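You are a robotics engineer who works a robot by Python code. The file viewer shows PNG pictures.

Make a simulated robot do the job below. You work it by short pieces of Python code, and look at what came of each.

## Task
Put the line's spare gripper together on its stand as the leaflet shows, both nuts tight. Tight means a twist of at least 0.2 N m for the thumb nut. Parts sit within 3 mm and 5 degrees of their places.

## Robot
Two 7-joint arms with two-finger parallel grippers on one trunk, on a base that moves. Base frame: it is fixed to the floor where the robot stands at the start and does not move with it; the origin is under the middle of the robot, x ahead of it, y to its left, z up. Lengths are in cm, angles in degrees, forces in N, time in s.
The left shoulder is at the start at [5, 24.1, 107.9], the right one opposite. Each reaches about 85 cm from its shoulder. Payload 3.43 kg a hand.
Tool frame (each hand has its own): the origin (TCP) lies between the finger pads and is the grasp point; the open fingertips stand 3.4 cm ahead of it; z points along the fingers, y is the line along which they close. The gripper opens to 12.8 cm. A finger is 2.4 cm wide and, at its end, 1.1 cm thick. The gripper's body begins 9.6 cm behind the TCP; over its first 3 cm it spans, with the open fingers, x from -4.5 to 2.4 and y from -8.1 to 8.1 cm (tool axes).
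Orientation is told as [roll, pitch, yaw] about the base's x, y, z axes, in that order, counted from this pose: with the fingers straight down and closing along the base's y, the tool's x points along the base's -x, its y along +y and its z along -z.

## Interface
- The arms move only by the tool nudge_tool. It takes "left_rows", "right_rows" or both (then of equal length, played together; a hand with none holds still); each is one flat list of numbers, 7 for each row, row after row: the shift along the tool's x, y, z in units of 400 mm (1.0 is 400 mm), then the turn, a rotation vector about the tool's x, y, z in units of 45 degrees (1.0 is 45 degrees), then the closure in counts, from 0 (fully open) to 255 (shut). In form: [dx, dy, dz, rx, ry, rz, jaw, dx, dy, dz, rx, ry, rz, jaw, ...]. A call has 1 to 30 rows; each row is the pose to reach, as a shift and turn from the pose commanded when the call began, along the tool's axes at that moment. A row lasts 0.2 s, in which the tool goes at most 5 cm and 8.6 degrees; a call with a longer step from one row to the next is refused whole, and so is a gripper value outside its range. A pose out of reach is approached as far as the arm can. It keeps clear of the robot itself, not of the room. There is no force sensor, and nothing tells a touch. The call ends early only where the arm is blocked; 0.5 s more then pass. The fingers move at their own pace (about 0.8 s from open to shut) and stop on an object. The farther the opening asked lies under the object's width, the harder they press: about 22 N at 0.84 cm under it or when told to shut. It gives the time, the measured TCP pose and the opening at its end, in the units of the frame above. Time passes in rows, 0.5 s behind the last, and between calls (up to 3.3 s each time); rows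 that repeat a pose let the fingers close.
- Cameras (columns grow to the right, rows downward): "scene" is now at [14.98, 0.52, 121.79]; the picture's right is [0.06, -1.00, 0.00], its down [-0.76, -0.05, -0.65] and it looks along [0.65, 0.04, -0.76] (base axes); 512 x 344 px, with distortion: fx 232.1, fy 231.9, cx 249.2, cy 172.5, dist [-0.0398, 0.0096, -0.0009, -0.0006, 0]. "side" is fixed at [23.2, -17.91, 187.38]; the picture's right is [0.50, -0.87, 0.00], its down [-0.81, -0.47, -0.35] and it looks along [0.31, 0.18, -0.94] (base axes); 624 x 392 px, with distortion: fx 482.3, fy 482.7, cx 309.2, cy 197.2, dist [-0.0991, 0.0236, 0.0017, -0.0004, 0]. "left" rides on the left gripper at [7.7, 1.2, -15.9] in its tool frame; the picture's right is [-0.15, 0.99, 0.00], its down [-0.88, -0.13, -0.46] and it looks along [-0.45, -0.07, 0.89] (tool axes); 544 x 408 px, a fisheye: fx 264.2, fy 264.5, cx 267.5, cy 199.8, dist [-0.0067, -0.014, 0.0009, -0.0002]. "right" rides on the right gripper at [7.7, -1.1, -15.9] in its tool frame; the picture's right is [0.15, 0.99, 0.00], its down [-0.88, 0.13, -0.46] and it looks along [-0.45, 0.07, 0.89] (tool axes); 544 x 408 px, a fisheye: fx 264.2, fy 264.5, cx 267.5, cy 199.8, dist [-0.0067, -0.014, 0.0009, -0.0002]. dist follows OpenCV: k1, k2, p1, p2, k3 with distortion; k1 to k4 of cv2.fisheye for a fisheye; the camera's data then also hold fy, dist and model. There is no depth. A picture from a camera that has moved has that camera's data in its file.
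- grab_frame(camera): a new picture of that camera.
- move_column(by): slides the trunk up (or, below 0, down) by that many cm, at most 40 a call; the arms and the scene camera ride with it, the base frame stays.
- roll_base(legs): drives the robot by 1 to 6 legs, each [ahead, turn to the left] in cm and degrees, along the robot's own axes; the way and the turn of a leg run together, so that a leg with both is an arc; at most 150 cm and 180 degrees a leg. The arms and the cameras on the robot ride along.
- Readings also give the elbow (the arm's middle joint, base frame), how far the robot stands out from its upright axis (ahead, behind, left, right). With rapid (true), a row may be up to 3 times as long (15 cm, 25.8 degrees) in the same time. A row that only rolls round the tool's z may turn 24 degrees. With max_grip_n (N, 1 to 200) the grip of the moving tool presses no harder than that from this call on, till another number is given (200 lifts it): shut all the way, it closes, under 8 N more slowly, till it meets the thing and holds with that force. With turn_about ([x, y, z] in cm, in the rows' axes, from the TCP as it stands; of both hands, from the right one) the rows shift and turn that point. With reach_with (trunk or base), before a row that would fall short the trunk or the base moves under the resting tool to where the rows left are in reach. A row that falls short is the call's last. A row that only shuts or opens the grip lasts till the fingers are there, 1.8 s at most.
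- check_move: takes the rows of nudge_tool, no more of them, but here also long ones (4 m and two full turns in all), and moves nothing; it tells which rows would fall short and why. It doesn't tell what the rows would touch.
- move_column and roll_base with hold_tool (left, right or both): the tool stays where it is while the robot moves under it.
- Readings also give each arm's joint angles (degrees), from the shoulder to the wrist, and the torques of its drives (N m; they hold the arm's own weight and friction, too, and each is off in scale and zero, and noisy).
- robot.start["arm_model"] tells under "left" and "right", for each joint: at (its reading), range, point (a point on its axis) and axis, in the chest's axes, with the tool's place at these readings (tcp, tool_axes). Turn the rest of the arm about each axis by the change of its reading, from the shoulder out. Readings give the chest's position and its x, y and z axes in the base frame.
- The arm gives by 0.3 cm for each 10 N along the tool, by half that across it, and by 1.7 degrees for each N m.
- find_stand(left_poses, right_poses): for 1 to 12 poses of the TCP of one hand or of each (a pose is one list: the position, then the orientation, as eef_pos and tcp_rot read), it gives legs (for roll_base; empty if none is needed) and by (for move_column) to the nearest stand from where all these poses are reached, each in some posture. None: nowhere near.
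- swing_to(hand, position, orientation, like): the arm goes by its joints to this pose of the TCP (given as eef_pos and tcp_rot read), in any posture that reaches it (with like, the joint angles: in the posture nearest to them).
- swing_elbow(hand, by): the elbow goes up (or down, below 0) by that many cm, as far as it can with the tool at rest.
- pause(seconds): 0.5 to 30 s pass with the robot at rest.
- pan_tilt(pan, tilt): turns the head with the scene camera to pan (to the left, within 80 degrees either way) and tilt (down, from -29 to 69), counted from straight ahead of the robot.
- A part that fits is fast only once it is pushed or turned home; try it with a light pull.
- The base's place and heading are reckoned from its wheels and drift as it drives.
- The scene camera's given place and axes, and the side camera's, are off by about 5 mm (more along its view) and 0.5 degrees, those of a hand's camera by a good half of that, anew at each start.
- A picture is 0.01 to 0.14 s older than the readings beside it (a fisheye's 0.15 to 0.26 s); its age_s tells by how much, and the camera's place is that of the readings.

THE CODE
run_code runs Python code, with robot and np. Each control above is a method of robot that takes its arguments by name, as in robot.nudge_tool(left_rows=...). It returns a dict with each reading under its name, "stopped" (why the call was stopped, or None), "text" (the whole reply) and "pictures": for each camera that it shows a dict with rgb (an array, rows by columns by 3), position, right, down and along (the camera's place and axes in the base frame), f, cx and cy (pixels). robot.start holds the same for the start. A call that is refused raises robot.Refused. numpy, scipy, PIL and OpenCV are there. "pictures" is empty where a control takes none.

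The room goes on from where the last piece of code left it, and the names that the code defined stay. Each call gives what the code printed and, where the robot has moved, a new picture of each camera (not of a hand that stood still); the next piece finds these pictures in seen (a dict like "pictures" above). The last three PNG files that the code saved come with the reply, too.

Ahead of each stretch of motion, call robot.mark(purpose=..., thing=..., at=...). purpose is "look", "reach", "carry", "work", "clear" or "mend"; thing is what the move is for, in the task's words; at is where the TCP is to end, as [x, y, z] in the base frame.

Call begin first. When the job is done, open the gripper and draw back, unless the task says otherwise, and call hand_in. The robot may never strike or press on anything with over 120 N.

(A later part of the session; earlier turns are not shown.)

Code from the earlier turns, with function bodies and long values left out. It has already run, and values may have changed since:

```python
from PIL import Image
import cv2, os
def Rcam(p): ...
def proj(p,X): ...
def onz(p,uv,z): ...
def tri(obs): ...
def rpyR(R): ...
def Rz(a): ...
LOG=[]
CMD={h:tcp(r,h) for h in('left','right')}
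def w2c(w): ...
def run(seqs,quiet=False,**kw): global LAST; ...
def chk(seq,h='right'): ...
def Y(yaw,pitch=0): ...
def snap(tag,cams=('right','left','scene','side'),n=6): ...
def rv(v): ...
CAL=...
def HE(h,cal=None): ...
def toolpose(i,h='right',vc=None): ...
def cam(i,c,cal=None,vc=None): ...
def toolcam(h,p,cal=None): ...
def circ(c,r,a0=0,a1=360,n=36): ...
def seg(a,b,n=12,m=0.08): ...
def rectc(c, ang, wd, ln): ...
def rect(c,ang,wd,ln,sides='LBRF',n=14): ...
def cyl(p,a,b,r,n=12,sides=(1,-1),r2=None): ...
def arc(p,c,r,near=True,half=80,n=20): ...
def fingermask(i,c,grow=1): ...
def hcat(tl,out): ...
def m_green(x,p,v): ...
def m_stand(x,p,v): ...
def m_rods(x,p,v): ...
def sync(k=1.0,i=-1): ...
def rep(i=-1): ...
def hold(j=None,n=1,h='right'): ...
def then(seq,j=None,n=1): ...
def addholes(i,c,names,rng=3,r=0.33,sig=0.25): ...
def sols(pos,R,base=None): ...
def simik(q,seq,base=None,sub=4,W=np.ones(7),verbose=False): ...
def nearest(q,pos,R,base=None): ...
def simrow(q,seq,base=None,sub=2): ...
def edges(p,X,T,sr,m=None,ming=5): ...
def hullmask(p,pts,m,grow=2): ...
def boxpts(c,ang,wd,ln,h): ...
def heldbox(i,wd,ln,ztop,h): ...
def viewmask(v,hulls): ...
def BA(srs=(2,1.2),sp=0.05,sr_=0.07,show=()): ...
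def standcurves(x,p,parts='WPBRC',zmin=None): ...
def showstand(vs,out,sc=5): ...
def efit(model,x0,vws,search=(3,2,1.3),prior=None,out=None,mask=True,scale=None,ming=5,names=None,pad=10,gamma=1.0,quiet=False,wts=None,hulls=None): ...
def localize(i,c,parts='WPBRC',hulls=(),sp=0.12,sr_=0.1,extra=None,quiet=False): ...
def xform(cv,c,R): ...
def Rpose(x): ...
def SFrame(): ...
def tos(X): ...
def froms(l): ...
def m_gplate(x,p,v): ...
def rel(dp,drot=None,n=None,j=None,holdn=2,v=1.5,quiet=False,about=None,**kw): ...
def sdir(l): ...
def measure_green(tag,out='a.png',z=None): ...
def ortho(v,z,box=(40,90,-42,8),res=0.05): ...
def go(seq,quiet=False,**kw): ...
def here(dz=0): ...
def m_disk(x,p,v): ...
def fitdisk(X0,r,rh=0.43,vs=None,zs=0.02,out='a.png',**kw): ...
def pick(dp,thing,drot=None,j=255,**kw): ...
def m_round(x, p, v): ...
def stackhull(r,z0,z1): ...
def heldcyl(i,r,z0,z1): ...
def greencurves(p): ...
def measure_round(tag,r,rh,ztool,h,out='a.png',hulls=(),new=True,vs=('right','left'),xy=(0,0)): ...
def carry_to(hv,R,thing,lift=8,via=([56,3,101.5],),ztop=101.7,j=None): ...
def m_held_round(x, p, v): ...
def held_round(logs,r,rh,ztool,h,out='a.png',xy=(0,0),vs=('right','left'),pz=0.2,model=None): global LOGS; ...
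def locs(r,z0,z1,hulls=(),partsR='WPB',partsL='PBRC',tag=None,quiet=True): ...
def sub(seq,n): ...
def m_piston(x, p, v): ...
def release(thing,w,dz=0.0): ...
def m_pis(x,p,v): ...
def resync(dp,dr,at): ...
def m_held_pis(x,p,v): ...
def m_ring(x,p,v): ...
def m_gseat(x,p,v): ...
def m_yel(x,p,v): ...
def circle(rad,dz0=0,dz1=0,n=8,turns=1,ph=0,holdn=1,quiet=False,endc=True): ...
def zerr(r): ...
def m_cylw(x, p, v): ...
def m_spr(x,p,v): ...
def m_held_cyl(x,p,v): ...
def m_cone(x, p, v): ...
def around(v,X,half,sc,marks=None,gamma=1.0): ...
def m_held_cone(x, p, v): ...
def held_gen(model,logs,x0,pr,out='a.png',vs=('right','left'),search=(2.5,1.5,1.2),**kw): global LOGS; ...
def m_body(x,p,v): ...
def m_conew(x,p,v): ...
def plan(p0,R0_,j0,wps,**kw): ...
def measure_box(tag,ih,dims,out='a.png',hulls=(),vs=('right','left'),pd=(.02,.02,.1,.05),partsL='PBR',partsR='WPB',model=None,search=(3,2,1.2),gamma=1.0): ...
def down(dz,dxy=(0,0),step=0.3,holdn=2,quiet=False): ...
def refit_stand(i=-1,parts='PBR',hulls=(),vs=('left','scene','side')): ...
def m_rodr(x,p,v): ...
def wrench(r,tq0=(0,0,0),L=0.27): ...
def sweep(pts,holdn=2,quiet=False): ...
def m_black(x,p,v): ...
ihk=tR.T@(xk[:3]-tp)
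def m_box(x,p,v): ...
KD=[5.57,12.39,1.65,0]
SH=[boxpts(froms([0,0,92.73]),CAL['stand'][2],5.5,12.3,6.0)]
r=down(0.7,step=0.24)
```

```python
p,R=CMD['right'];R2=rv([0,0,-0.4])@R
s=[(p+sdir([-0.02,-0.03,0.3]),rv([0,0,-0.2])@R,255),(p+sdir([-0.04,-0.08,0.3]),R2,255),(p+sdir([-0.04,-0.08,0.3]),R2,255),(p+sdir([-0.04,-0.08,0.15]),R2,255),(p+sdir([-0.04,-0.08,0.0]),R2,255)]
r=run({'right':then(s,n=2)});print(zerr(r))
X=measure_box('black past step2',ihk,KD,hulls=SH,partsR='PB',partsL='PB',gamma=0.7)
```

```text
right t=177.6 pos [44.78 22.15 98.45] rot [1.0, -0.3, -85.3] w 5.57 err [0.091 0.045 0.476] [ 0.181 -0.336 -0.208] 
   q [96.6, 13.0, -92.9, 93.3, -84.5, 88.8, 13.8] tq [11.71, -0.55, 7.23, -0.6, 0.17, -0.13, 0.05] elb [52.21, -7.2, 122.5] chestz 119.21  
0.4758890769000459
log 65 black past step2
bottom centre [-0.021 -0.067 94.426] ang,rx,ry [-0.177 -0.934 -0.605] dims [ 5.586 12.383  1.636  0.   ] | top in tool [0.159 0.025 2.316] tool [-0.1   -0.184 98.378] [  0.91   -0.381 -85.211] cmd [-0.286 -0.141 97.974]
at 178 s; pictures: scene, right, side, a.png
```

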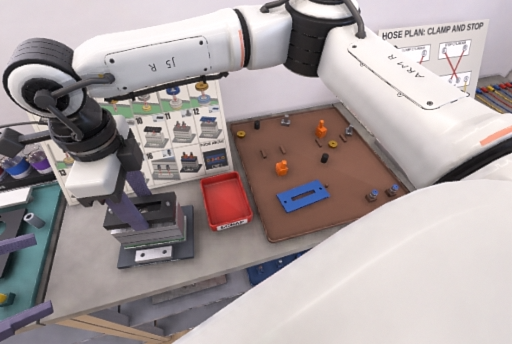

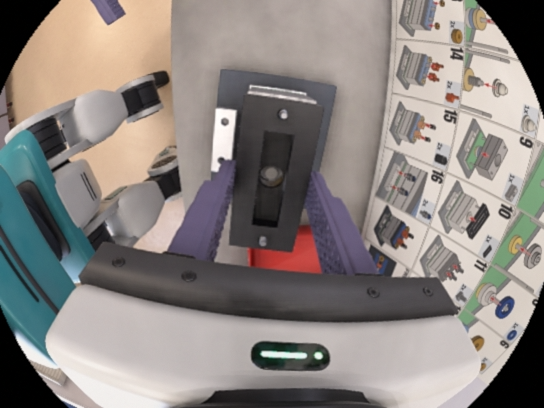

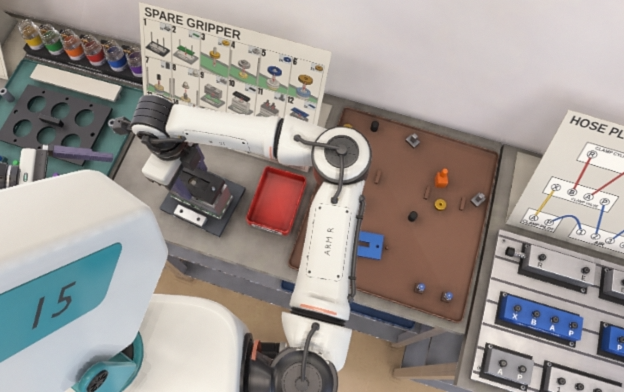

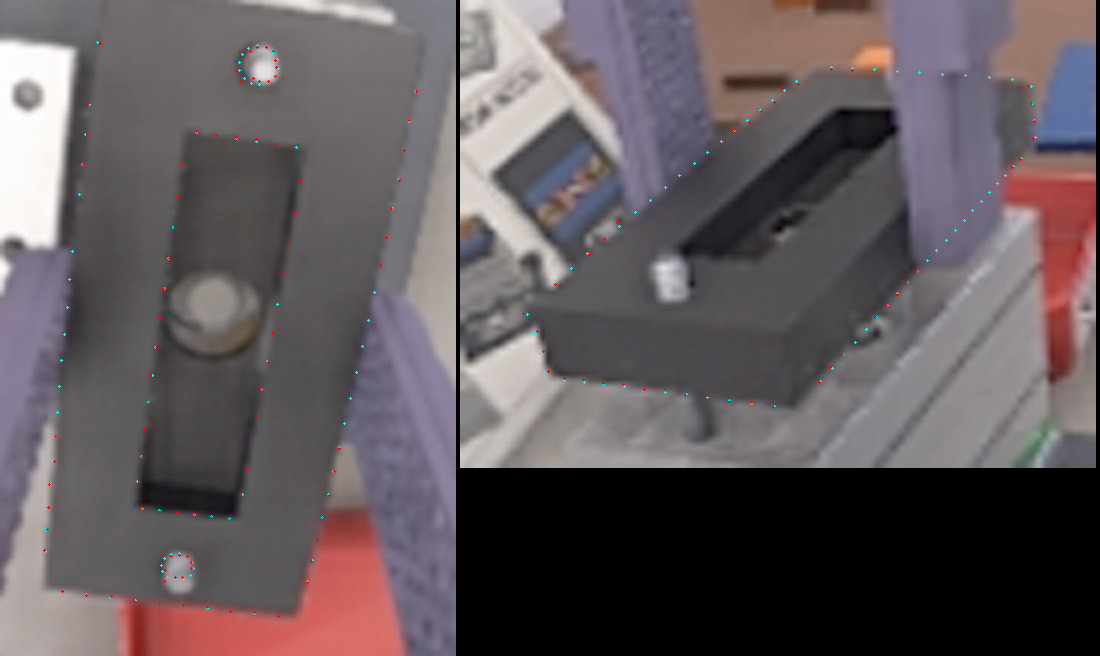

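```python
resync(sdir([0.01,0.03,0]),sdir([0.2,0.2,0.05]),here(-3.9))
r=down(1.0,step=0.25,holdn=1);print(zerr(r))
if zerr(r)<0.65:
    r=down(0.9,step=0.3);print(zerr(r))
X=measure_box('black low',ihk,KD,hulls=SH,partsR='PB',partsL='PB',gamma=0.7)
```

```text
right t=178.9 pos [44.81 22.19 97.22] rot [0.8, -0.3, -85.4] w 5.57 err [0.099 0.066 0.246] [-0.019 -0.353 -0.359] 
   q [95.6, 12.9, -93.6, 93.2, -85.4, 87.9, 13.9] tq [10.98, 0.33, 7.04, -0.71, -0.12, -0.32, 0.03] elb [52.13, -6.7, 122.03] chestz 119.21  
0.24593659711800342
right t=180.0 pos [44.89 22.09 96.64] rot [0.6, 0.2, -85.3] w 5.57 err [ 0.179 -0.034  0.566] [ 0.463 -0.111 -0.261] 
   q [94.8, 13.2, -93.8, 93.5, -86.1, 87.0, 13.8] tq [9.97, -0.83, 5.32, -0.66, -0.08, -0.14, 0.04] elb [52.0, -6.96, 121.88] chestz 119.22  
0.5659365971180108
log 66 black low
bottom centre [-0.009  0.041 92.805] ang,rx,ry [-0.172 -0.069  0.206] dims [ 5.582 12.384  1.643  0.   ] | top in tool [0.172 0.027 2.287] tool [-0.055 -0.137 96.733] [  0.615   0.216 -85.177] cmd [-0.262 -0.125 96.074]
at 180 s; pictures: scene, right, side, a.png
```

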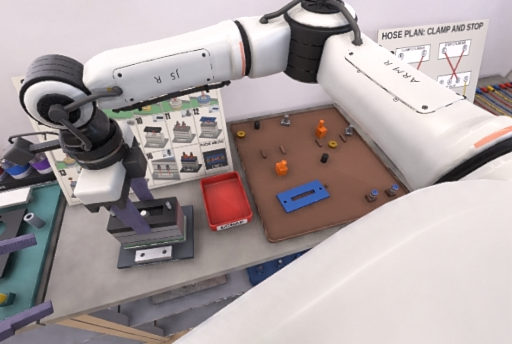

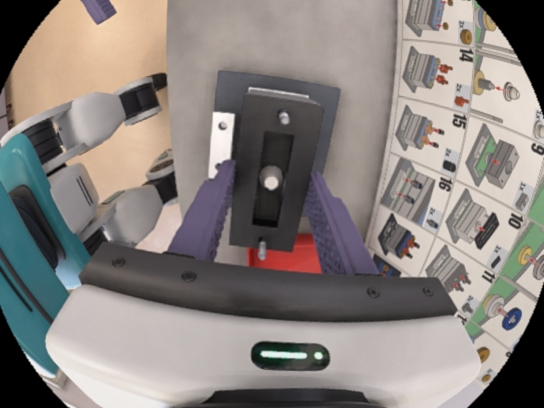

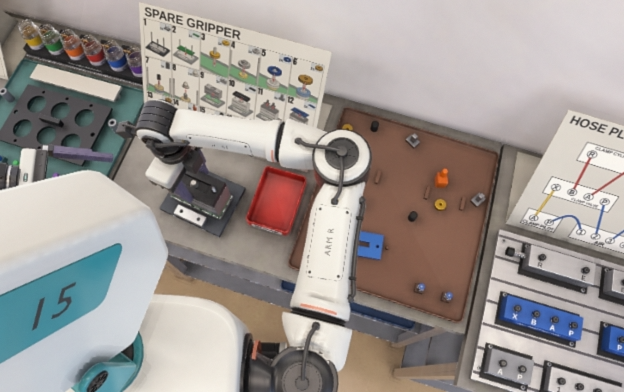

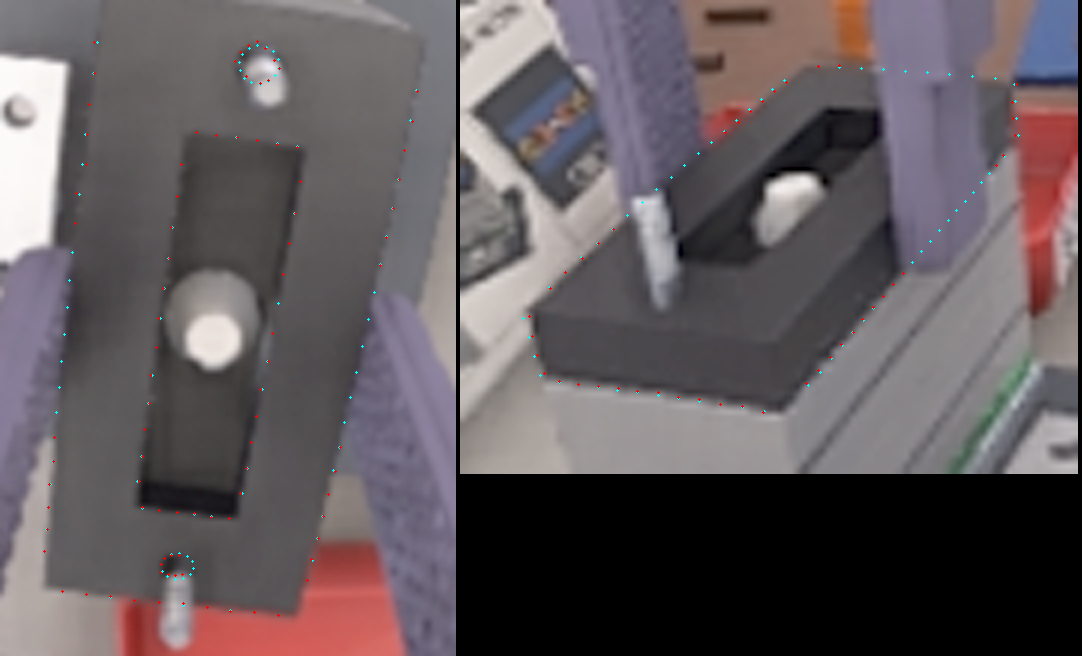

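```python
LA=np.array([53.6,45.9,84.0]);LB=np.array([62.6,5.4,84.0]);LC=np.array([78.6,8.9,113.0])
eu=(LB-LA)/np.linalg.norm(LB-LA);ev=LC-LB;ev-=eu*(ev@eu);print(np.linalg.norm(LB-LA),np.linalg.norm(ev));ev/=np.linalg.norm(ev)
def leaf(v,box,res=0.03):
    p=cam(*v);us=np.arange(box[0],box[1],res);vs=np.arange(box[3],box[2],-res);U,V=np.meshgrid(us,vs)
    X=LA+U.reshape(-1,1)*eu+V.reshape(-1,1)*ev
    uv=proj(p,X).astype(np.float32).reshape(*U.shape,2)
    return cv2.remap(p['rgb'],uv[...,0],uv[...,1],cv2.INTER_CUBIC)
Image.fromarray(leaf((66,'right'),(-1,43,-1,34),0.035)).save('a.png')
# resolution per view at step 11
for name,uvv in (('11',(31,13.5)),('above',(38,4.5)),('14',(10,4.5))):
    X=LA+uvv[0]*eu+uvv[1]*ev;out=[]
    for i in range(len(LOG)):
        for c in('right','left','scene'):
            if c not in LOG[i]: continue
            p=cam(i,c);a=proj(p,X)
            if not(10<a[0]<p['rgb'].shape[1]-10 and 10<a[1]<p['rgb'].shape[0]-10): continue
            if c!='scene' and np.hypot(a[0]-267,a[1]-200)>275: continue
            J=np.c_[proj(p,X+eu)-a,proj(p,X+ev)-a];sv=np.linalg.svd(J)[1]
            out.append((round(float(np.sqrt(sv.prod())),1),round(float(sv[1]),1),i,c,a.round().tolist()))
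    print(name,sorted(out)[::-1][:14])
```

```text
41.48795005781799 33.305360812090434
11 [(9.1, 8.3, 4, 'right', [436.0, 160.0]), (8.3, 8.1, 10, 'right', [482.0, 317.0]), (8.2, 7.8, 57, 'right', [471.0, 305.0]), (8.0, 7.6, 56, 'right', [466.0, 296.0]), (7.9, 7.6, 17, 'right', [386.0, 377.0]), (7.8, 7.7, 23, 'right', [384.0, 365.0]), (7.8, 7.6, 34, 'right', [382.0, 361.0]), (7.8, 7.6, 29, 'right', [382.0, 363.0]), (7.8, 7.6, 27, 'right', [380.0, 359.0]), (7.8, 7.3, 55, 'right', [456.0, 281.0]), (7.7, 7.6, 28, 'right', [381.0, 360.0]), (7.7, 7.5, 26, 'right', [381.0, 355.0]), (7.7, 7.1, 66, 'right', [452.0, 273.0]), (7.6, 7.5, 38, 'right', [378.0, 353.0])]
above [(12.7, 12.5, 31, 'right', [455.0, 106.0]), (11.9, 11.8, 30, 'right', [439.0, 107.0]), (6.6, 5.7, 4, 'right', [362.0, 188.0]), (6.4, 5.6, 17, 'right', [309.0, 345.0]), (6.3, 5.5, 23, 'right', [308.0, 335.0]), (6.3, 5.3, 10, 'right', [399.0, 313.0]), (6.2, 5.5, 34, 'right', [308.0, 332.0]), (6.2, 5.5, 29, 'right', [307.0, 333.0]), (6.2, 5.5, 28, 'right', [307.0, 331.0]), (6.2, 5.4, 27, 'right', [306.0, 330.0]), (6.2, 5.2, 57, 'right', [392.0, 304.0]), (6.1, 5.4, 38, 'right', [306.0, 325.0]), (6.1, 5.4, 26, 'right', [308.0, 327.0]), (6.0, 5.0, 56, 'right', [389.0, 296.0])]
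14 [(10.9, 10.0, 10, 'right', [468.0, 62.0]), (10.2, 9.5, 57, 'right', [451.0, 63.0]), (9.8, 9.3, 17, 'right', [475.0, 171.0]), (9.8, 9.1, 56, 'right', [443.0, 62.0]), (9.3, 8.9, 23, 'right', [466.0, 164.0]), (9.2, 8.8, 29, 'right', [464.0, 164.0]), (9.1, 8.8, 34, 'right', [462.0, 163.0]), (9.1, 8.8, 28, 'right', [461.0, 162.0]), (9.1, 8.8, 27, 'right', [459.0, 161.0]), (9.0, 8.4, 55, 'right', [429.0, 62.0]), (8.9, 8.6, 26, 'right', [459.0, 161.0]), (8.8, 8.5, 38, 'right', [456.0, 160.0]), (8.7, 8.2, 66, 'right', [425.0, 61.0]), (8.5, 8.2, 44, 'right', [447.0, 149.0])]
at 180 s; pictures: a.png
```

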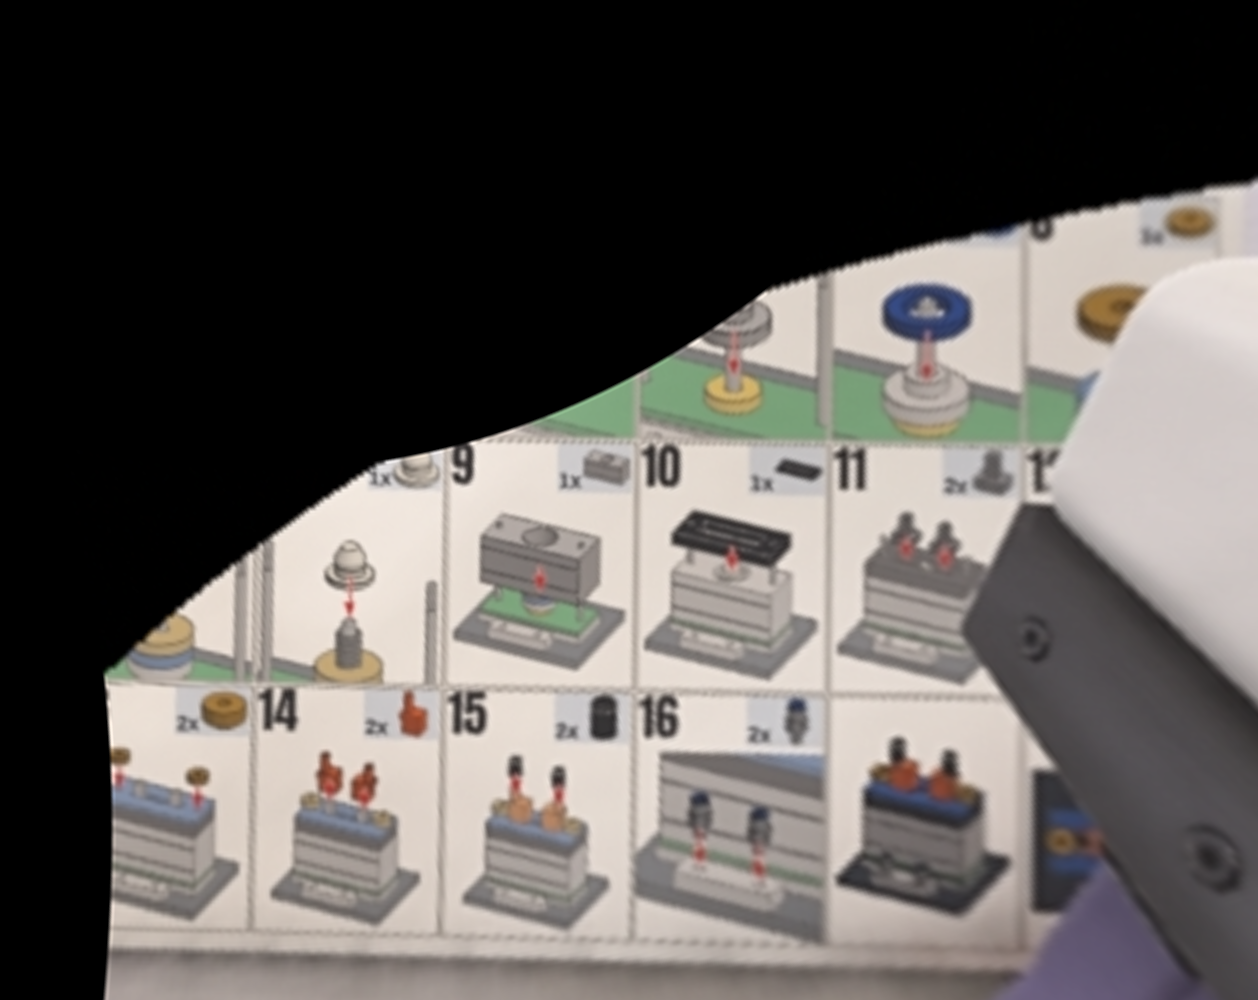

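```python
import scipy.sparse as sp_, scipy.ndimage as ndi
def superres(views,box,res=0.02,it=40,psf=0.55,lam=0.02):
    us=np.arange(box[0],box[1],res);vs=np.arange(box[3],box[2],-res);H,W=len(vs),len(us)
    ref=None;rows=[];ims=[]
    for v in views:
        im=leaf(v,box,res);g=cv2.GaussianBlur(cv2.cvtColor(im,cv2.COLOR_RGB2GRAY).astype(np.float32),(0,0),2)
        Wm=np.eye(2,3,dtype=np.float32)
        if ref is None: ref=g;refim=im
        else:
            m=40;res_=cv2.matchTemplate(g,ref[m:-m,m:-m],cv2.TM_CCOEFF_NORMED);_,mx,_,loc=cv2.minMaxLoc(res_);Wm[:,2]=np.array(loc)-m
            try: cc,Wm=cv2.findTransformECC(ref,g,Wm,cv2.MOTION_AFFINE,(3,100,1e-6),None,1)
            except Exception as e: continue
            if cc<0.93: print('skip',v,round(cc,2));continue
        ims.append(cv2.warpAffine(im,Wm,(W,H),flags=cv2.INTER_CUBIC|cv2.WARP_INVERSE_MAP,borderMode=cv2.BORDER_REPLICATE).astype(np.float32))
    av=np.mean(ims,0);print(len(ims),'views')
    # Richardson-Lucy
    s=psf/res/8.0;x=av.copy()+1
    for k in range(it):
        x*=cv2.GaussianBlur((av+1)/cv2.GaussianBlur(x,(0,0),s),(0,0),s)
    return np.clip(x-1,0,255).astype(np.uint8)
a=superres([(i,'right') for i in (17,23,34,29,27,28,26,38,44,22,21,16,15,14,33,32,37,4,6)],(27,36,9,19.5),0.015,psf=0.75)
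b=superres([(i,'right') for i in (10,57,17,56,23,29,34,28,27,55,26,38,66,44,65,64)],(7,21.5,0.5,10.5),0.015,psf=0.65)
c=superres([(31,'right'),(30,'right')],(33,43,0,11),0.015,psf=0.45)
Image.fromarray(a).save('a.png');Image.fromarray(b).save('b.png');Image.fromarray(c).save('c.png')
```

```text
skip (34, 'right') 0.9
skip (29, 'right') 0.89
skip (27, 'right') 0.9
skip (28, 'right') 0.92
skip (26, 'right') 0.61
skip (4, 'right') 0.27
skip (6, 'right') 0.46
2 views
skip (57, 'right') 0.87
skip (17, 'right') 0.8
skip (56, 'right') 0.87
skip (23, 'right') 0.83
skip (29, 'right') 0.83
skip (34, 'right') 0.84
skip (28, 'right') 0.84
skip (27, 'right') 0.85
skip (55, 'right') 0.87
skip (26, 'right') 0.86
skip (38, 'right') 0.87
skip (66, 'right') 0.86
skip (44, 'right') 0.87
skip (65, 'right') 0.86
skip (64, 'right') 0.86
1 views
skip (30, 'right') 0.89
1 views
at 180 s; pictures: a.png, b.png, c.png
```

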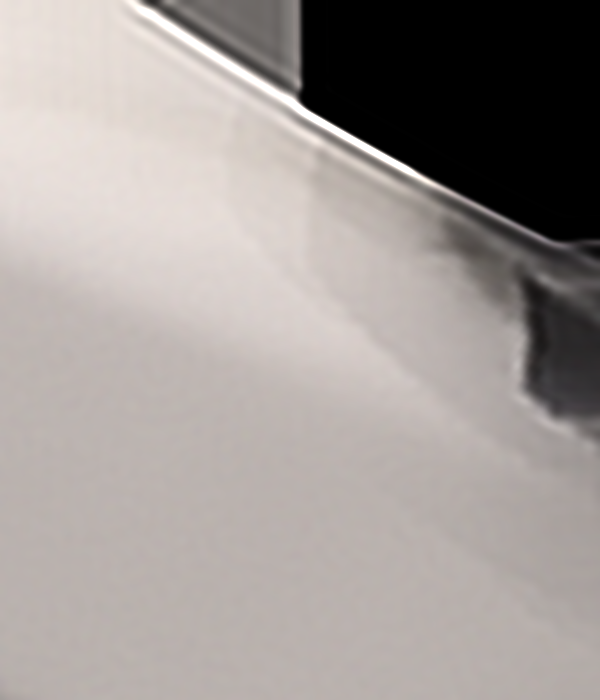

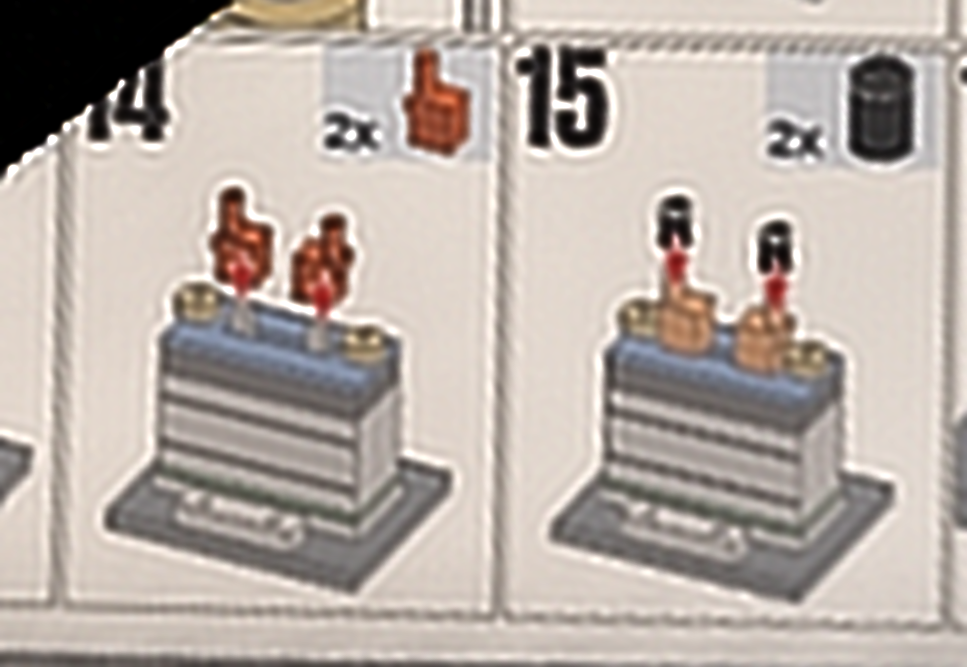

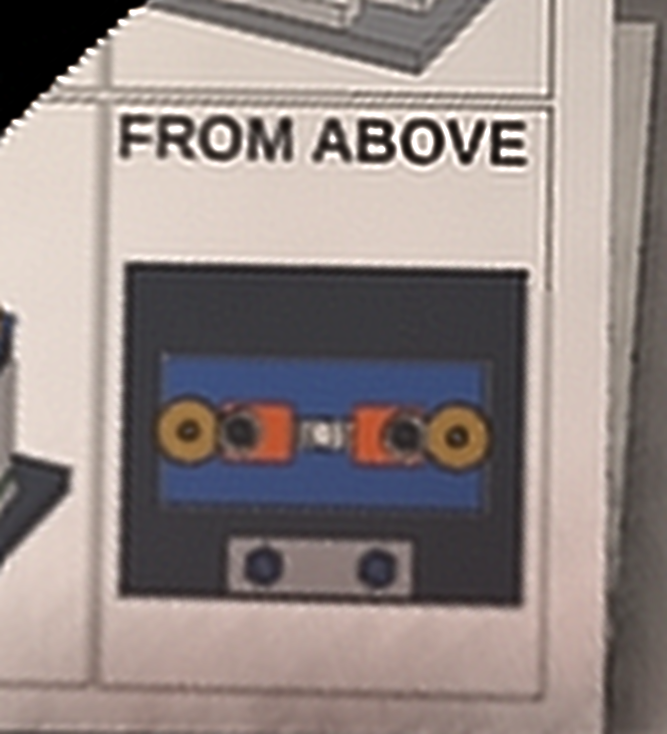

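```python
def rl(av,s,it=15):
    av=av.astype(np.float32);x=av.copy()+1
    for k in range(it): x*=cv2.GaussianBlur((av+1)/cv2.GaussianBlur(x,(0,0),s),(0,0),s)
    return np.clip(x-1,0,255).astype(np.uint8)
hcat([rl(leaf(v,(27,36,9,19.5),0.02),3.5) for v in [(4,'right'),(10,'right'),(66,'right')]],'a.png')
hcat([rl(leaf(v,(27,43,9,19.5),0.025),3.5) for v in [(6,'right'),(57,'left')]],'b.png')
hcat([rl(leaf(v,(27,43,9,19.5),0.025),3) for v in [(5,'right'),(31,'right')]],'c.png')
```

```text
at 180 s; pictures: a.png, b.png, c.png
```

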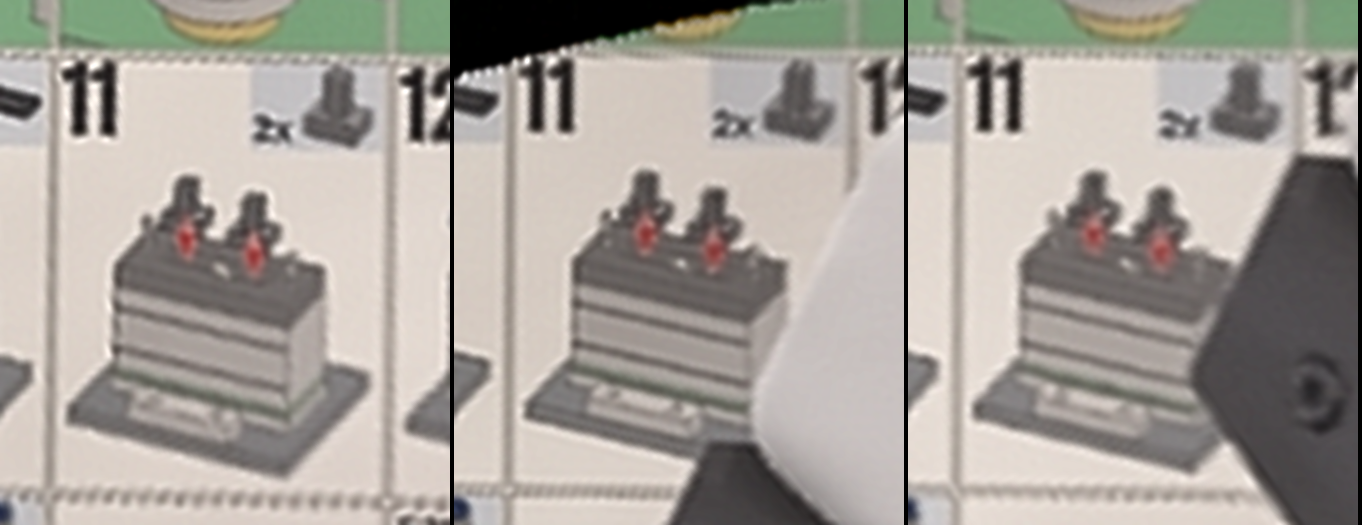

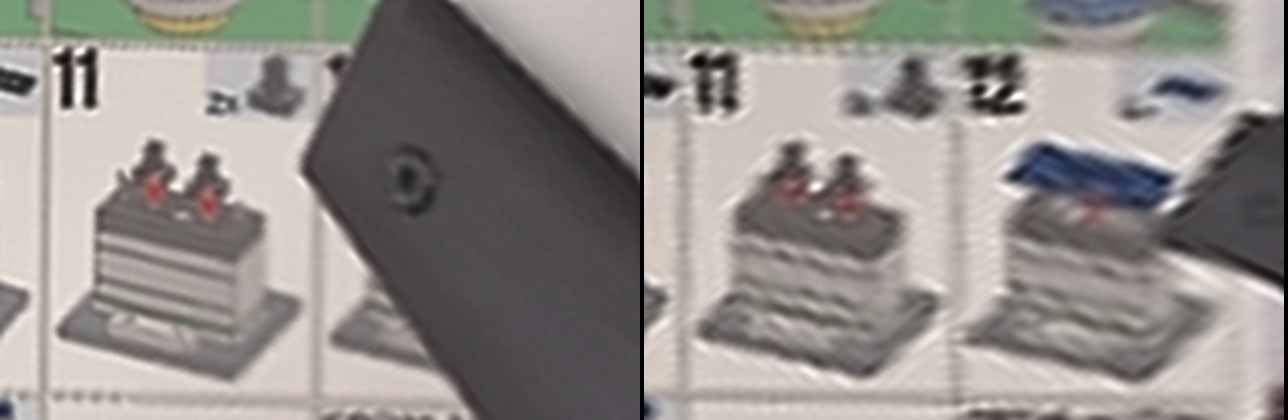

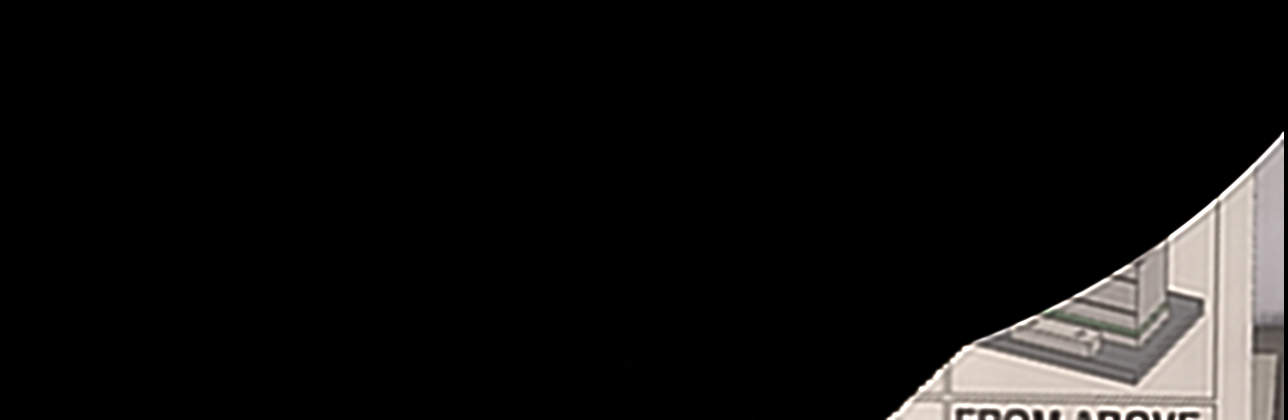

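```python
def bestviews(X,n=8,cams=('right',),logs=None):
    out=[];X=np.array(X,float)
    for i in (logs or range(1,len(LOG))):
        for c in cams:
            if c not in LOG[i]: continue
            p=cam(i,c);a=proj(p,X)
            if (X-p['position'])@Rcam(p)[2]<0: continue
            if not(12<a[0]<p['rgb'].shape[1]-12 and 12<a[1]<p['rgb'].shape[0]-12): continue
            if c=='right' and (np.hypot(a[0]-267,a[1]-200)>265 or fingermask(i,c)[int(a[1]),int(a[0])]): continue
            out.append((round(float(np.linalg.norm(X-p['position'])),1),i,c))
    return sorted(out)[:n]
for nm,X,f in (('s1',[81.5,-13.1,85.3],'a.png'),('s2',[75.3,-32.5,85.3],'b.png')):
    bv=bestviews(X,9);print(nm,bv)
    tl=[around(v[1:],X,26,6) for v in bv]+[around((66,'side'),X,13,12)]
    Image.fromarray(np.vstack([np.hstack(tl[:5]),np.hstack((tl[5:]+[tl[0]*0]*5)[:5])])).save(f)
```

```text
s1 [(20.3, 40, 'right'), (21.1, 12, 'right'), (21.5, 46, 'right'), (21.8, 36, 'right'), (21.9, 39, 'right'), (22.5, 11, 'right'), (23.5, 35, 'right'), (25.0, 45, 'right'), (33.9, 58, 'right')]
s2 [(21.0, 25, 'right'), (22.7, 24, 'right'), (27.4, 59, 'right'), (29.0, 58, 'right'), (68.7, 1, 'right')]
at 180 s; pictures: a.png, b.png
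```

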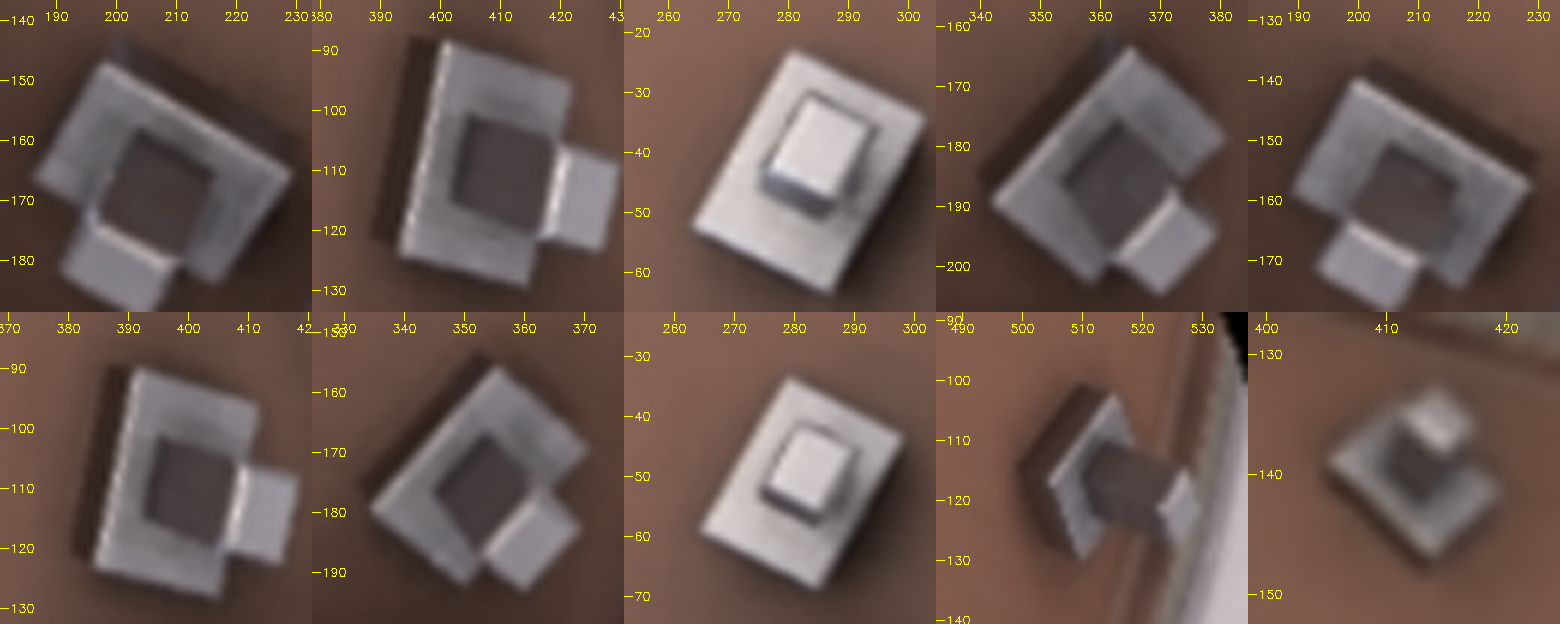

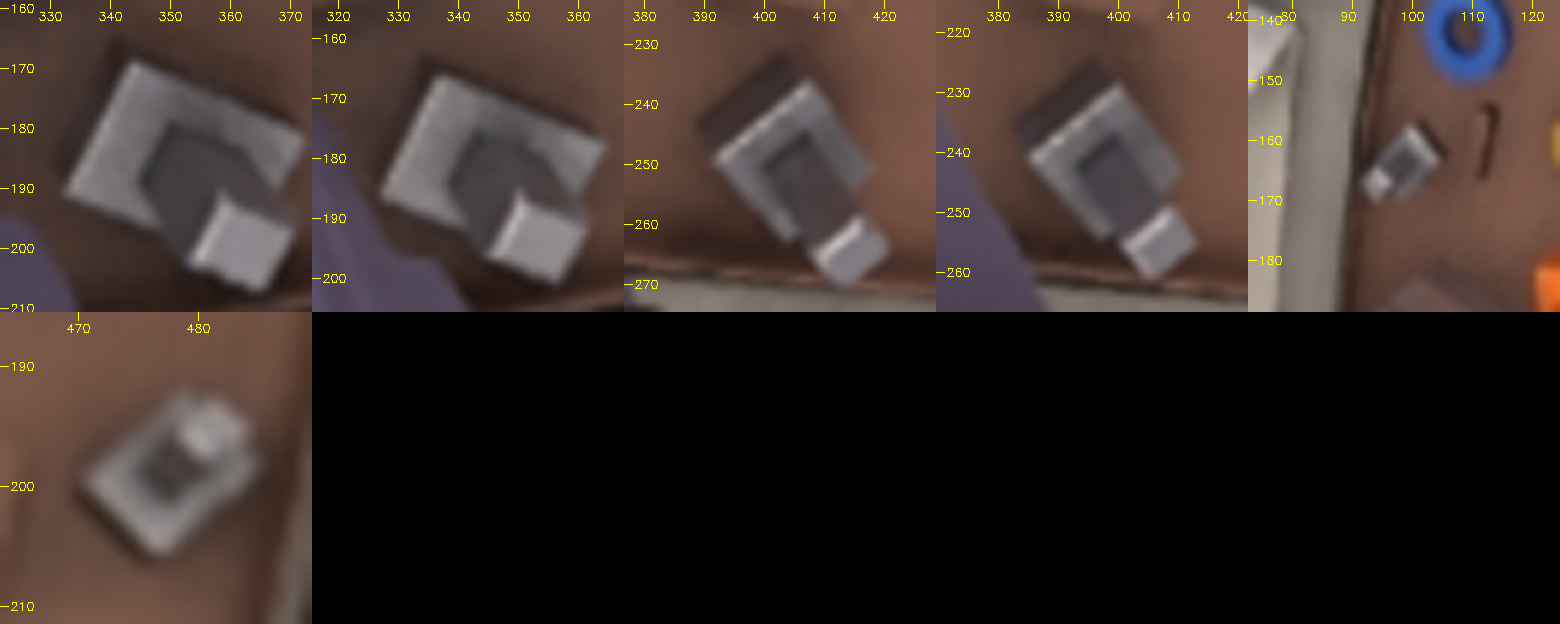

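```python
def boxedges(lo,hi,n=7):
    lo=np.array(lo,float);hi=np.array(hi,float);E=[]
    for ax in range(3):
        a,b=[k for k in range(3) if k!=ax]
        for sa in(0,1):
            for sb in(0,1):
                p=np.zeros(3);p[a]=(lo,hi)[sa][a];p[b]=(lo,hi)[sb][b];q=p.copy();p[ax]=lo[ax];q[ax]=hi[ax]
                E.append(seg(p,q,n,0.15))
    return E
def hidden(X,C,boxes,eps=0.01):
    h=np.zeros(len(X),bool);D=C-X
    for lo,hi in boxes:
        with np.errstate(divide='ignore',invalid='ignore'):
            t1=(np.array(lo)+eps-X)/D;t2=(np.array(hi)-eps-X)/D
        tn=np.minimum(t1,t2).max(1);tf=np.maximum(t1,t2).min(1);h|=(tn<tf)&(tf>0)
    return h
VIS={}
def boxmodel(boxes,c,R,p,v,key,zmin=None,extra_occ=(),n=7):
    E=[e for b in boxes for e in boxedges(*b,n=n)];X=np.vstack([e[0] for e in E]);T=np.vstack([e[1] for e in E])
    if (key,v) not in VIS:
        k=~hidden(X,(p['position']-c)@R,list(boxes)+list(extra_occ))
        if zmin is not None: k&=X[:,2]>zmin
        VIS[(key,v)]=k
    k=VIS[(key,v)];return xform([(X[k],T[k])],c,R)
def sliderboxes(d):
    w,l,hb,pw,pl,ht=d[:6];o=d[6] if len(d)>6 else 0
    return [([-w/2,-l/2,0],[w/2,l/2,hb]),([-pw/2,o-pl/2,hb],[pw/2,o+pl/2,ht])]
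def m_sl(x,p,v):
    k=VW.index(v);return boxmodel(sliderboxes(x[4:11]),np.array(x[:3])+[*x[11+2*k:13+2*k],0],Rz(x[3]),p,v,'sl',zmin=0.1)
p=cam(46,'right');print([onz(p,q,84.95).round(2) for q in [(281,23),(302.5,34),(286.5,63),(264,52)]],[onz(p,q,86.9).round(2) for q in [(285,31),(293.5,35.5),(287,48),(278,43)]])
p=cam(25,'right');print([onz(p,q,84.95).round(2) for q in [(344,169),(372,181),(332.5,191)]],[onz(p,q,86.9).round(2) for q in [(358.5,191),(370,196),(365,207),(353,202)]])
print(tri([(cam(46,'right'),(286,39.3)),(cam(40,'right'),(190.5,181.5)),(cam(12,'right'),(424,115)),(cam(36,'right'),(370.5,195.5))]))
```

```text
[array([ 81.37, -11.5 ,  84.95]), array([ 83.17, -12.13,  84.95]), array([ 82.29, -14.78,  84.95]), array([ 80.41, -14.15,  84.95])] [array([ 81.71, -12.48,  86.9 ]), array([ 82.36, -12.72,  86.9 ]), array([ 82.05, -13.76,  86.9 ]), array([ 81.36, -13.49,  86.9 ])]
[array([ 74.84, -31.31,  84.95]), array([ 77.38, -32.26,  84.95]), array([ 74.11, -33.19,  84.95])] [array([ 75.56, -32.26,  86.9 ]), array([ 76.55, -32.66,  86.9 ]), array([ 76.31, -33.59,  86.9 ]), array([ 75.26, -33.16,  86.9 ])]
(array([ 81.816, -13.328,  87.556]), [[-0.8, 1.5], [5.7, -0.1], [0.4, 1.3], [0.2, 3.0]])
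at 180 s; pictures: none, as the robot has not moved
```

```python
VW=[(i,'right') for i in (46,45,40,12,36)];VIS={}
def m_sl(x,p,v):
    k=VW.index(v);return boxmodel(sliderboxes(x[4:11]),np.array(x[:3])+[*x[11+2*k:13+2*k],0],Rz(x[3]),p,v,'sl',zmin=0.3)
# first per-view shifts from hand-picked base corners
pk={46:[(281,23),(302.5,34),(286.5,63),(264,52)],40:[(198,147),(229,165.5),(186,166.5)],12:[(401,88),(422,95),(415,129.5),(393,124)],36:[(365,163.5),(381,179),(342,189)]}
for i in pk: print(i,[onz(cam(i,'right'),q,84.95).round(2)[:2] for q in pk[i]])
for i,q in((46,(286,39.3)),(40,(190.5,181.5)),(12,(424,115)),(36,(370.5,195.5))): print(i,[onz(cam(i,'right'),q,z).round(2)[:2] for z in(87,87.5,88)])
```

```text
46 [array([ 81.37, -11.5 ]), array([ 83.17, -12.13]), array([ 82.29, -14.78]), array([ 80.41, -14.15])]
40 [array([ 80.49, -14.07]), array([ 81.41, -11.43]), array([ 82.42, -14.79])]
12 [array([ 81.44, -11.56]), array([ 83.34, -12.23]), array([ 82.46, -14.98]), array([ 80.45, -14.3 ])]
36 [array([ 81.39, -11.54]), array([ 83.39, -12.27]), array([ 80.48, -14.23])]
46 [array([ 81.87, -13.13]), array([ 81.85, -13.2 ]), array([ 81.83, -13.28])]
40 [array([ 82.32, -13.85]), array([ 81.98, -13.75]), array([ 81.64, -13.65])]
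12 [array([ 82.14, -13.37]), array([ 81.82, -13.25]), array([ 81.51, -13.13])]
36 [array([ 82.  , -13.29]), array([ 81.71, -13.13]), array([ 81.43, -12.97])]
at 180 s; pictures: none, as the robot has not moved
```

```python
VW=[(i,'right') for i in (46,45,40,12,36)];VIS={}
xs1=efit(m_sl,[81.88,-13.18,84.08,-19,2.05,2.8,0.87,0.95,1.2,3.4,0]+[0,0]*5,VW,prior=[.3,.3,.02,3,.2,.2,.2,.2,.2,.3,.1]+[.07,.07]*5,out='a.png',search=(2.5,1.5,1.2),mask=False)
VW=[(i,'right') for i in (25,24,59,58)];VIS={}
xs2=efit(m_sl,[75.75,-32.72,84.08,69,*xs1[4:11]]+[0,0]*4,VW,prior=[.3,.3,.02,3,.05,.05,.05,.05,.05,.05,.1]+[.07,.07]*4,out='b.png',search=(3,2,1.2),mask=False)
```

```text
[ 81.785 -13.16   84.081 -18.64    1.989   2.812   1.03    0.914   1.187   3.424   0.003   0.03   -0.013   0.002   0.022  -0.013   0.099  -0.016
  -0.063  -0.006  -0.008] +- [0.048 0.041 0.02  0.207 0.013 0.016 0.102 0.009 0.009 0.088 0.005 0.046 0.044 0.046 0.044 0.04  0.042 0.038 0.045 0.037 0.048] rms px 0.23 n 472
 [ 75.678 -32.609  84.079  69.263   2.011   2.839   1.057   1.004   1.153   3.382   0.003   0.034  -0.029  -0.013  -0.048   0.02    0.029  -0.059
   0.093] +- [0.054 0.057 0.02  0.288 0.012 0.017 0.053 0.009 0.012 0.048 0.01  0.045 0.052 0.046 0.052 0.049 0.052 0.048 0.052] rms px 0.23 n 385
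at 180 s; pictures: a.png, b.png
```

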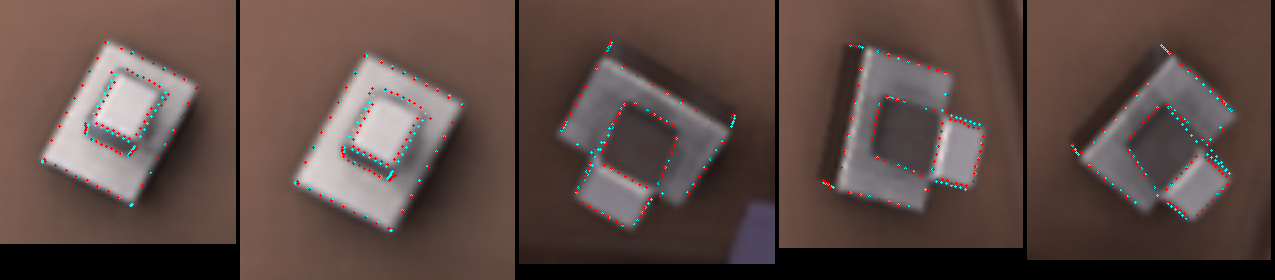

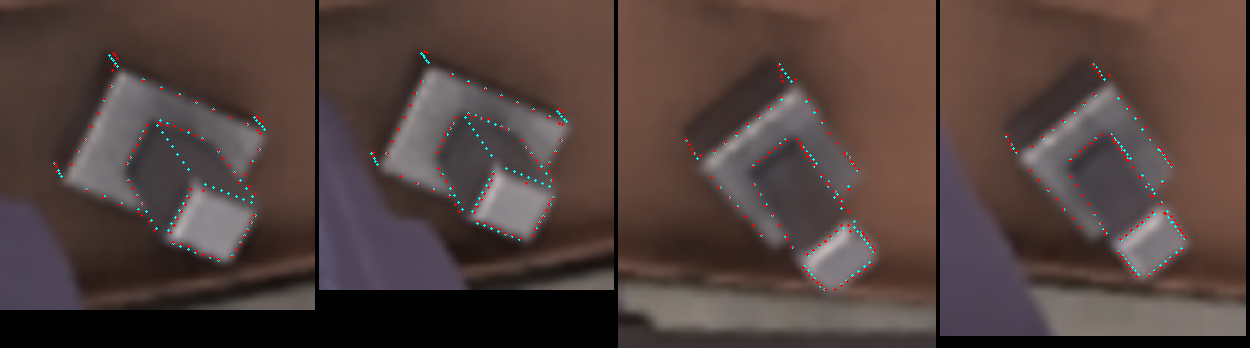

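```python
SD=np.array([2.0,2.82,1.05,0.95,1.18,3.4,0])
S2=np.array([75.68,-32.61,84.08]);A2=69.26;S1=np.array([81.785,-13.16,84.08]);A1=-18.64
hv=S2+[0,0,4.97+1.5];Rg=Y(A2-90)
p0,R0c=CMD['right']
s=plan(p0+[0,0,0.25],R0c,w2c(7.5),[(np.array([p0[0],p0[1],102.0]),),(np.array([56,3,101.5]),None,w2c(7.5)),(hv+[-0.3,0.6,5],Rg,w2c(3.6)),(hv+[0,0,0.7],)],blend=2.5)
s+=plan(*s[-1],[(hv,)],n=2)
Rp=Y(CAL['stand'][2]-90);hp=froms([0,-2.35,99.9])
s2=plan(*s[-1],[(hv+[0,0,6],),(np.array([56,3,102.5]),),(hp+[0,0,3.2],Rp),(hp,)],blend=2.5)
print(len(s),len(s2));c=chk(sub(s,15)+sub(s2,15))
```

```text
25 26
30 rows: every row is in reach
at 180 s; pictures: scene, side
```

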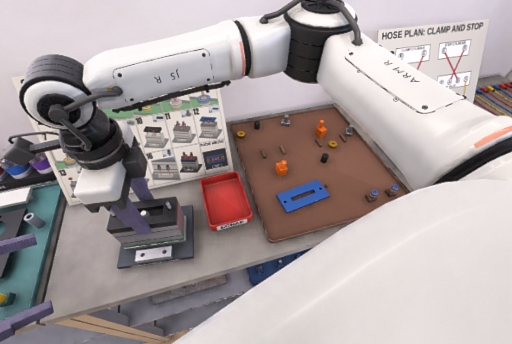

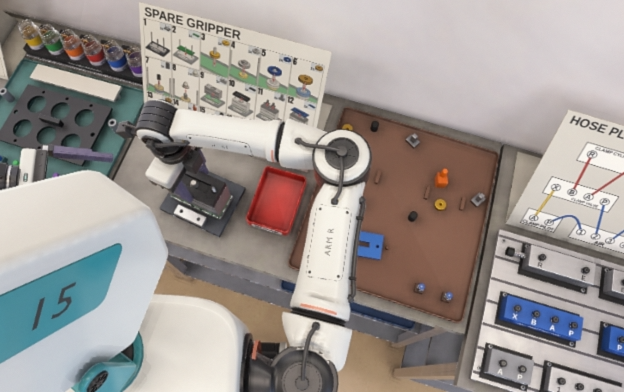

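```python
release('black guide plate',7.5,dz=0.25)
robot.mark(purpose="reach",thing="grey slider",at=list(hv))
r=go(then(s,n=2))
snap('over slider2');i=len(LOG)-1
VW=[(i,'right')];VIS={}
x=efit(m_sl,[*S2,A2,*SD,0,0],VW,prior=[.5,.5,.02,3,.02,.02,.02,.02,.02,.02,.001,.001,.001],out='a.png',search=(4,2.5,1.2))
tp,tR=toolpose(i);print('in tool',tR.T@(x[:3]-tp),'minus tcp',x[:3]-tp,rpyR(tR));rep()
```

```text
right t=186.4 pos [ 75.43 -32.85  91.02] rot [0.3, 0.0, -21.0] w 3.58 err [-0.25 -0.24  0.47] [ 0.28  -0.107 -0.26 ] 
   q [85.3, 73.9, -93.3, 58.8, -86.8, 82.5, -145.8] tq [8.04, 1.15, 5.67, -0.37, 0.0, 0.08, 0.03] elb [46.16, -38.01, 118.43] chestz 119.35  
log 67 over slider2
 [ 75.691 -32.468  84.079  70.061   1.992   2.822   1.048   0.787   1.123   3.402   0.      0.      0.   ] +- [0.012 0.007 0.02  0.433 0.014 0.016 0.018 0.022 0.014 0.018 0.001 0.001 0.001] rms px 0.21 n 105
in tool [-0.162  0.342  6.918] minus tcp [ 0.284  0.294 -6.916] [  0.283   0.02  -21.072]
tool [ 75.407 -32.762  90.996] [  0.283   0.02  -21.072] minus cmd [-0.273 -0.152  0.446] [ 0.271 -0.082 -0.332]
at 186 s; pictures: scene, right, side, a.png
```

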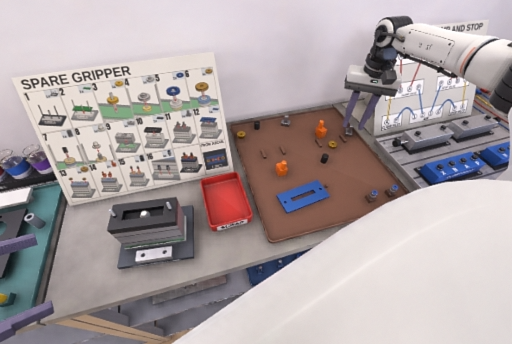

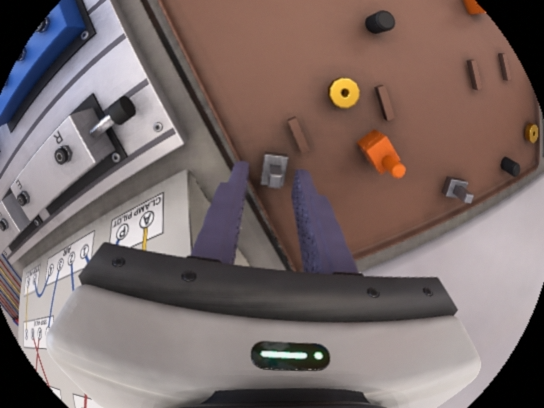

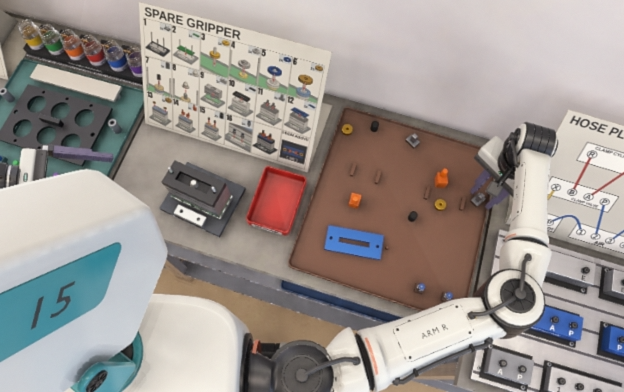

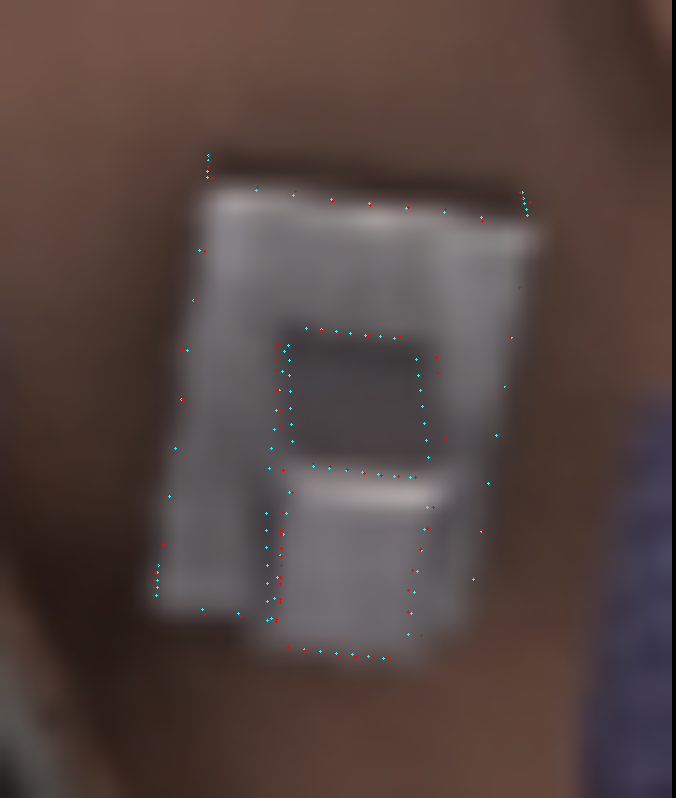

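```python
r=pick(np.array([0.25,0.26,-1.9]),'grey slider',drot=[-0.2,0,0.8])
snap('slider2 gripped');i=len(LOG)-1
VW=[(i,'right')];VIS={}
x=efit(m_sl,[*x[:3],x[3],*SD,0,0],VW,prior=[.5,.5,.02,3,.02,.02,.02,.02,.02,.02,.001,.001,.001],out='a.png',search=(3,2,1.2))
tp,tR=toolpose(i);ihs=tR.T@(x[:3]-tp);print('in tool',ihs,'minus tcp',x[:3]-tp,rpyR(tR));rep()
```

```text
right t=188.1 pos [ 75.69 -32.53  89.2 ] rot [-0.1, -0.1, -20.2] w 0.91 err [-0.24 -0.18  0.55] [ 0.072 -0.059 -0.26 ] 
   q [82.9, 72.5, -93.7, 57.3, -86.2, 80.1, -146.7] tq [7.91, 1.03, 5.45, -0.55, 0.0, 0.04, 0.02] elb [46.5, -37.14, 117.8] chestz 119.35  
log 68 slider2 gripped
 [ 75.754 -32.502  84.077  69.329   1.994   2.742   1.051   0.95    1.084   3.397   0.      0.     -0.   ] +- [0.02  0.031 0.02  1.147 0.02  0.037 0.019 0.02  0.024 0.019 0.001 0.001 0.001] rms px 0.11 n 41
in tool [-0.012  0.007  5.01 ] minus tcp [ 0.015 -0.008 -5.01 ] [ -0.099  -0.051 -20.236]
tool [ 75.739 -32.495  89.087] [ -0.099  -0.051 -20.236] minus cmd [-0.191 -0.145  0.437] [ 0.09  -0.013 -0.296]
at 188 s; pictures: scene, right, side, a.png
```

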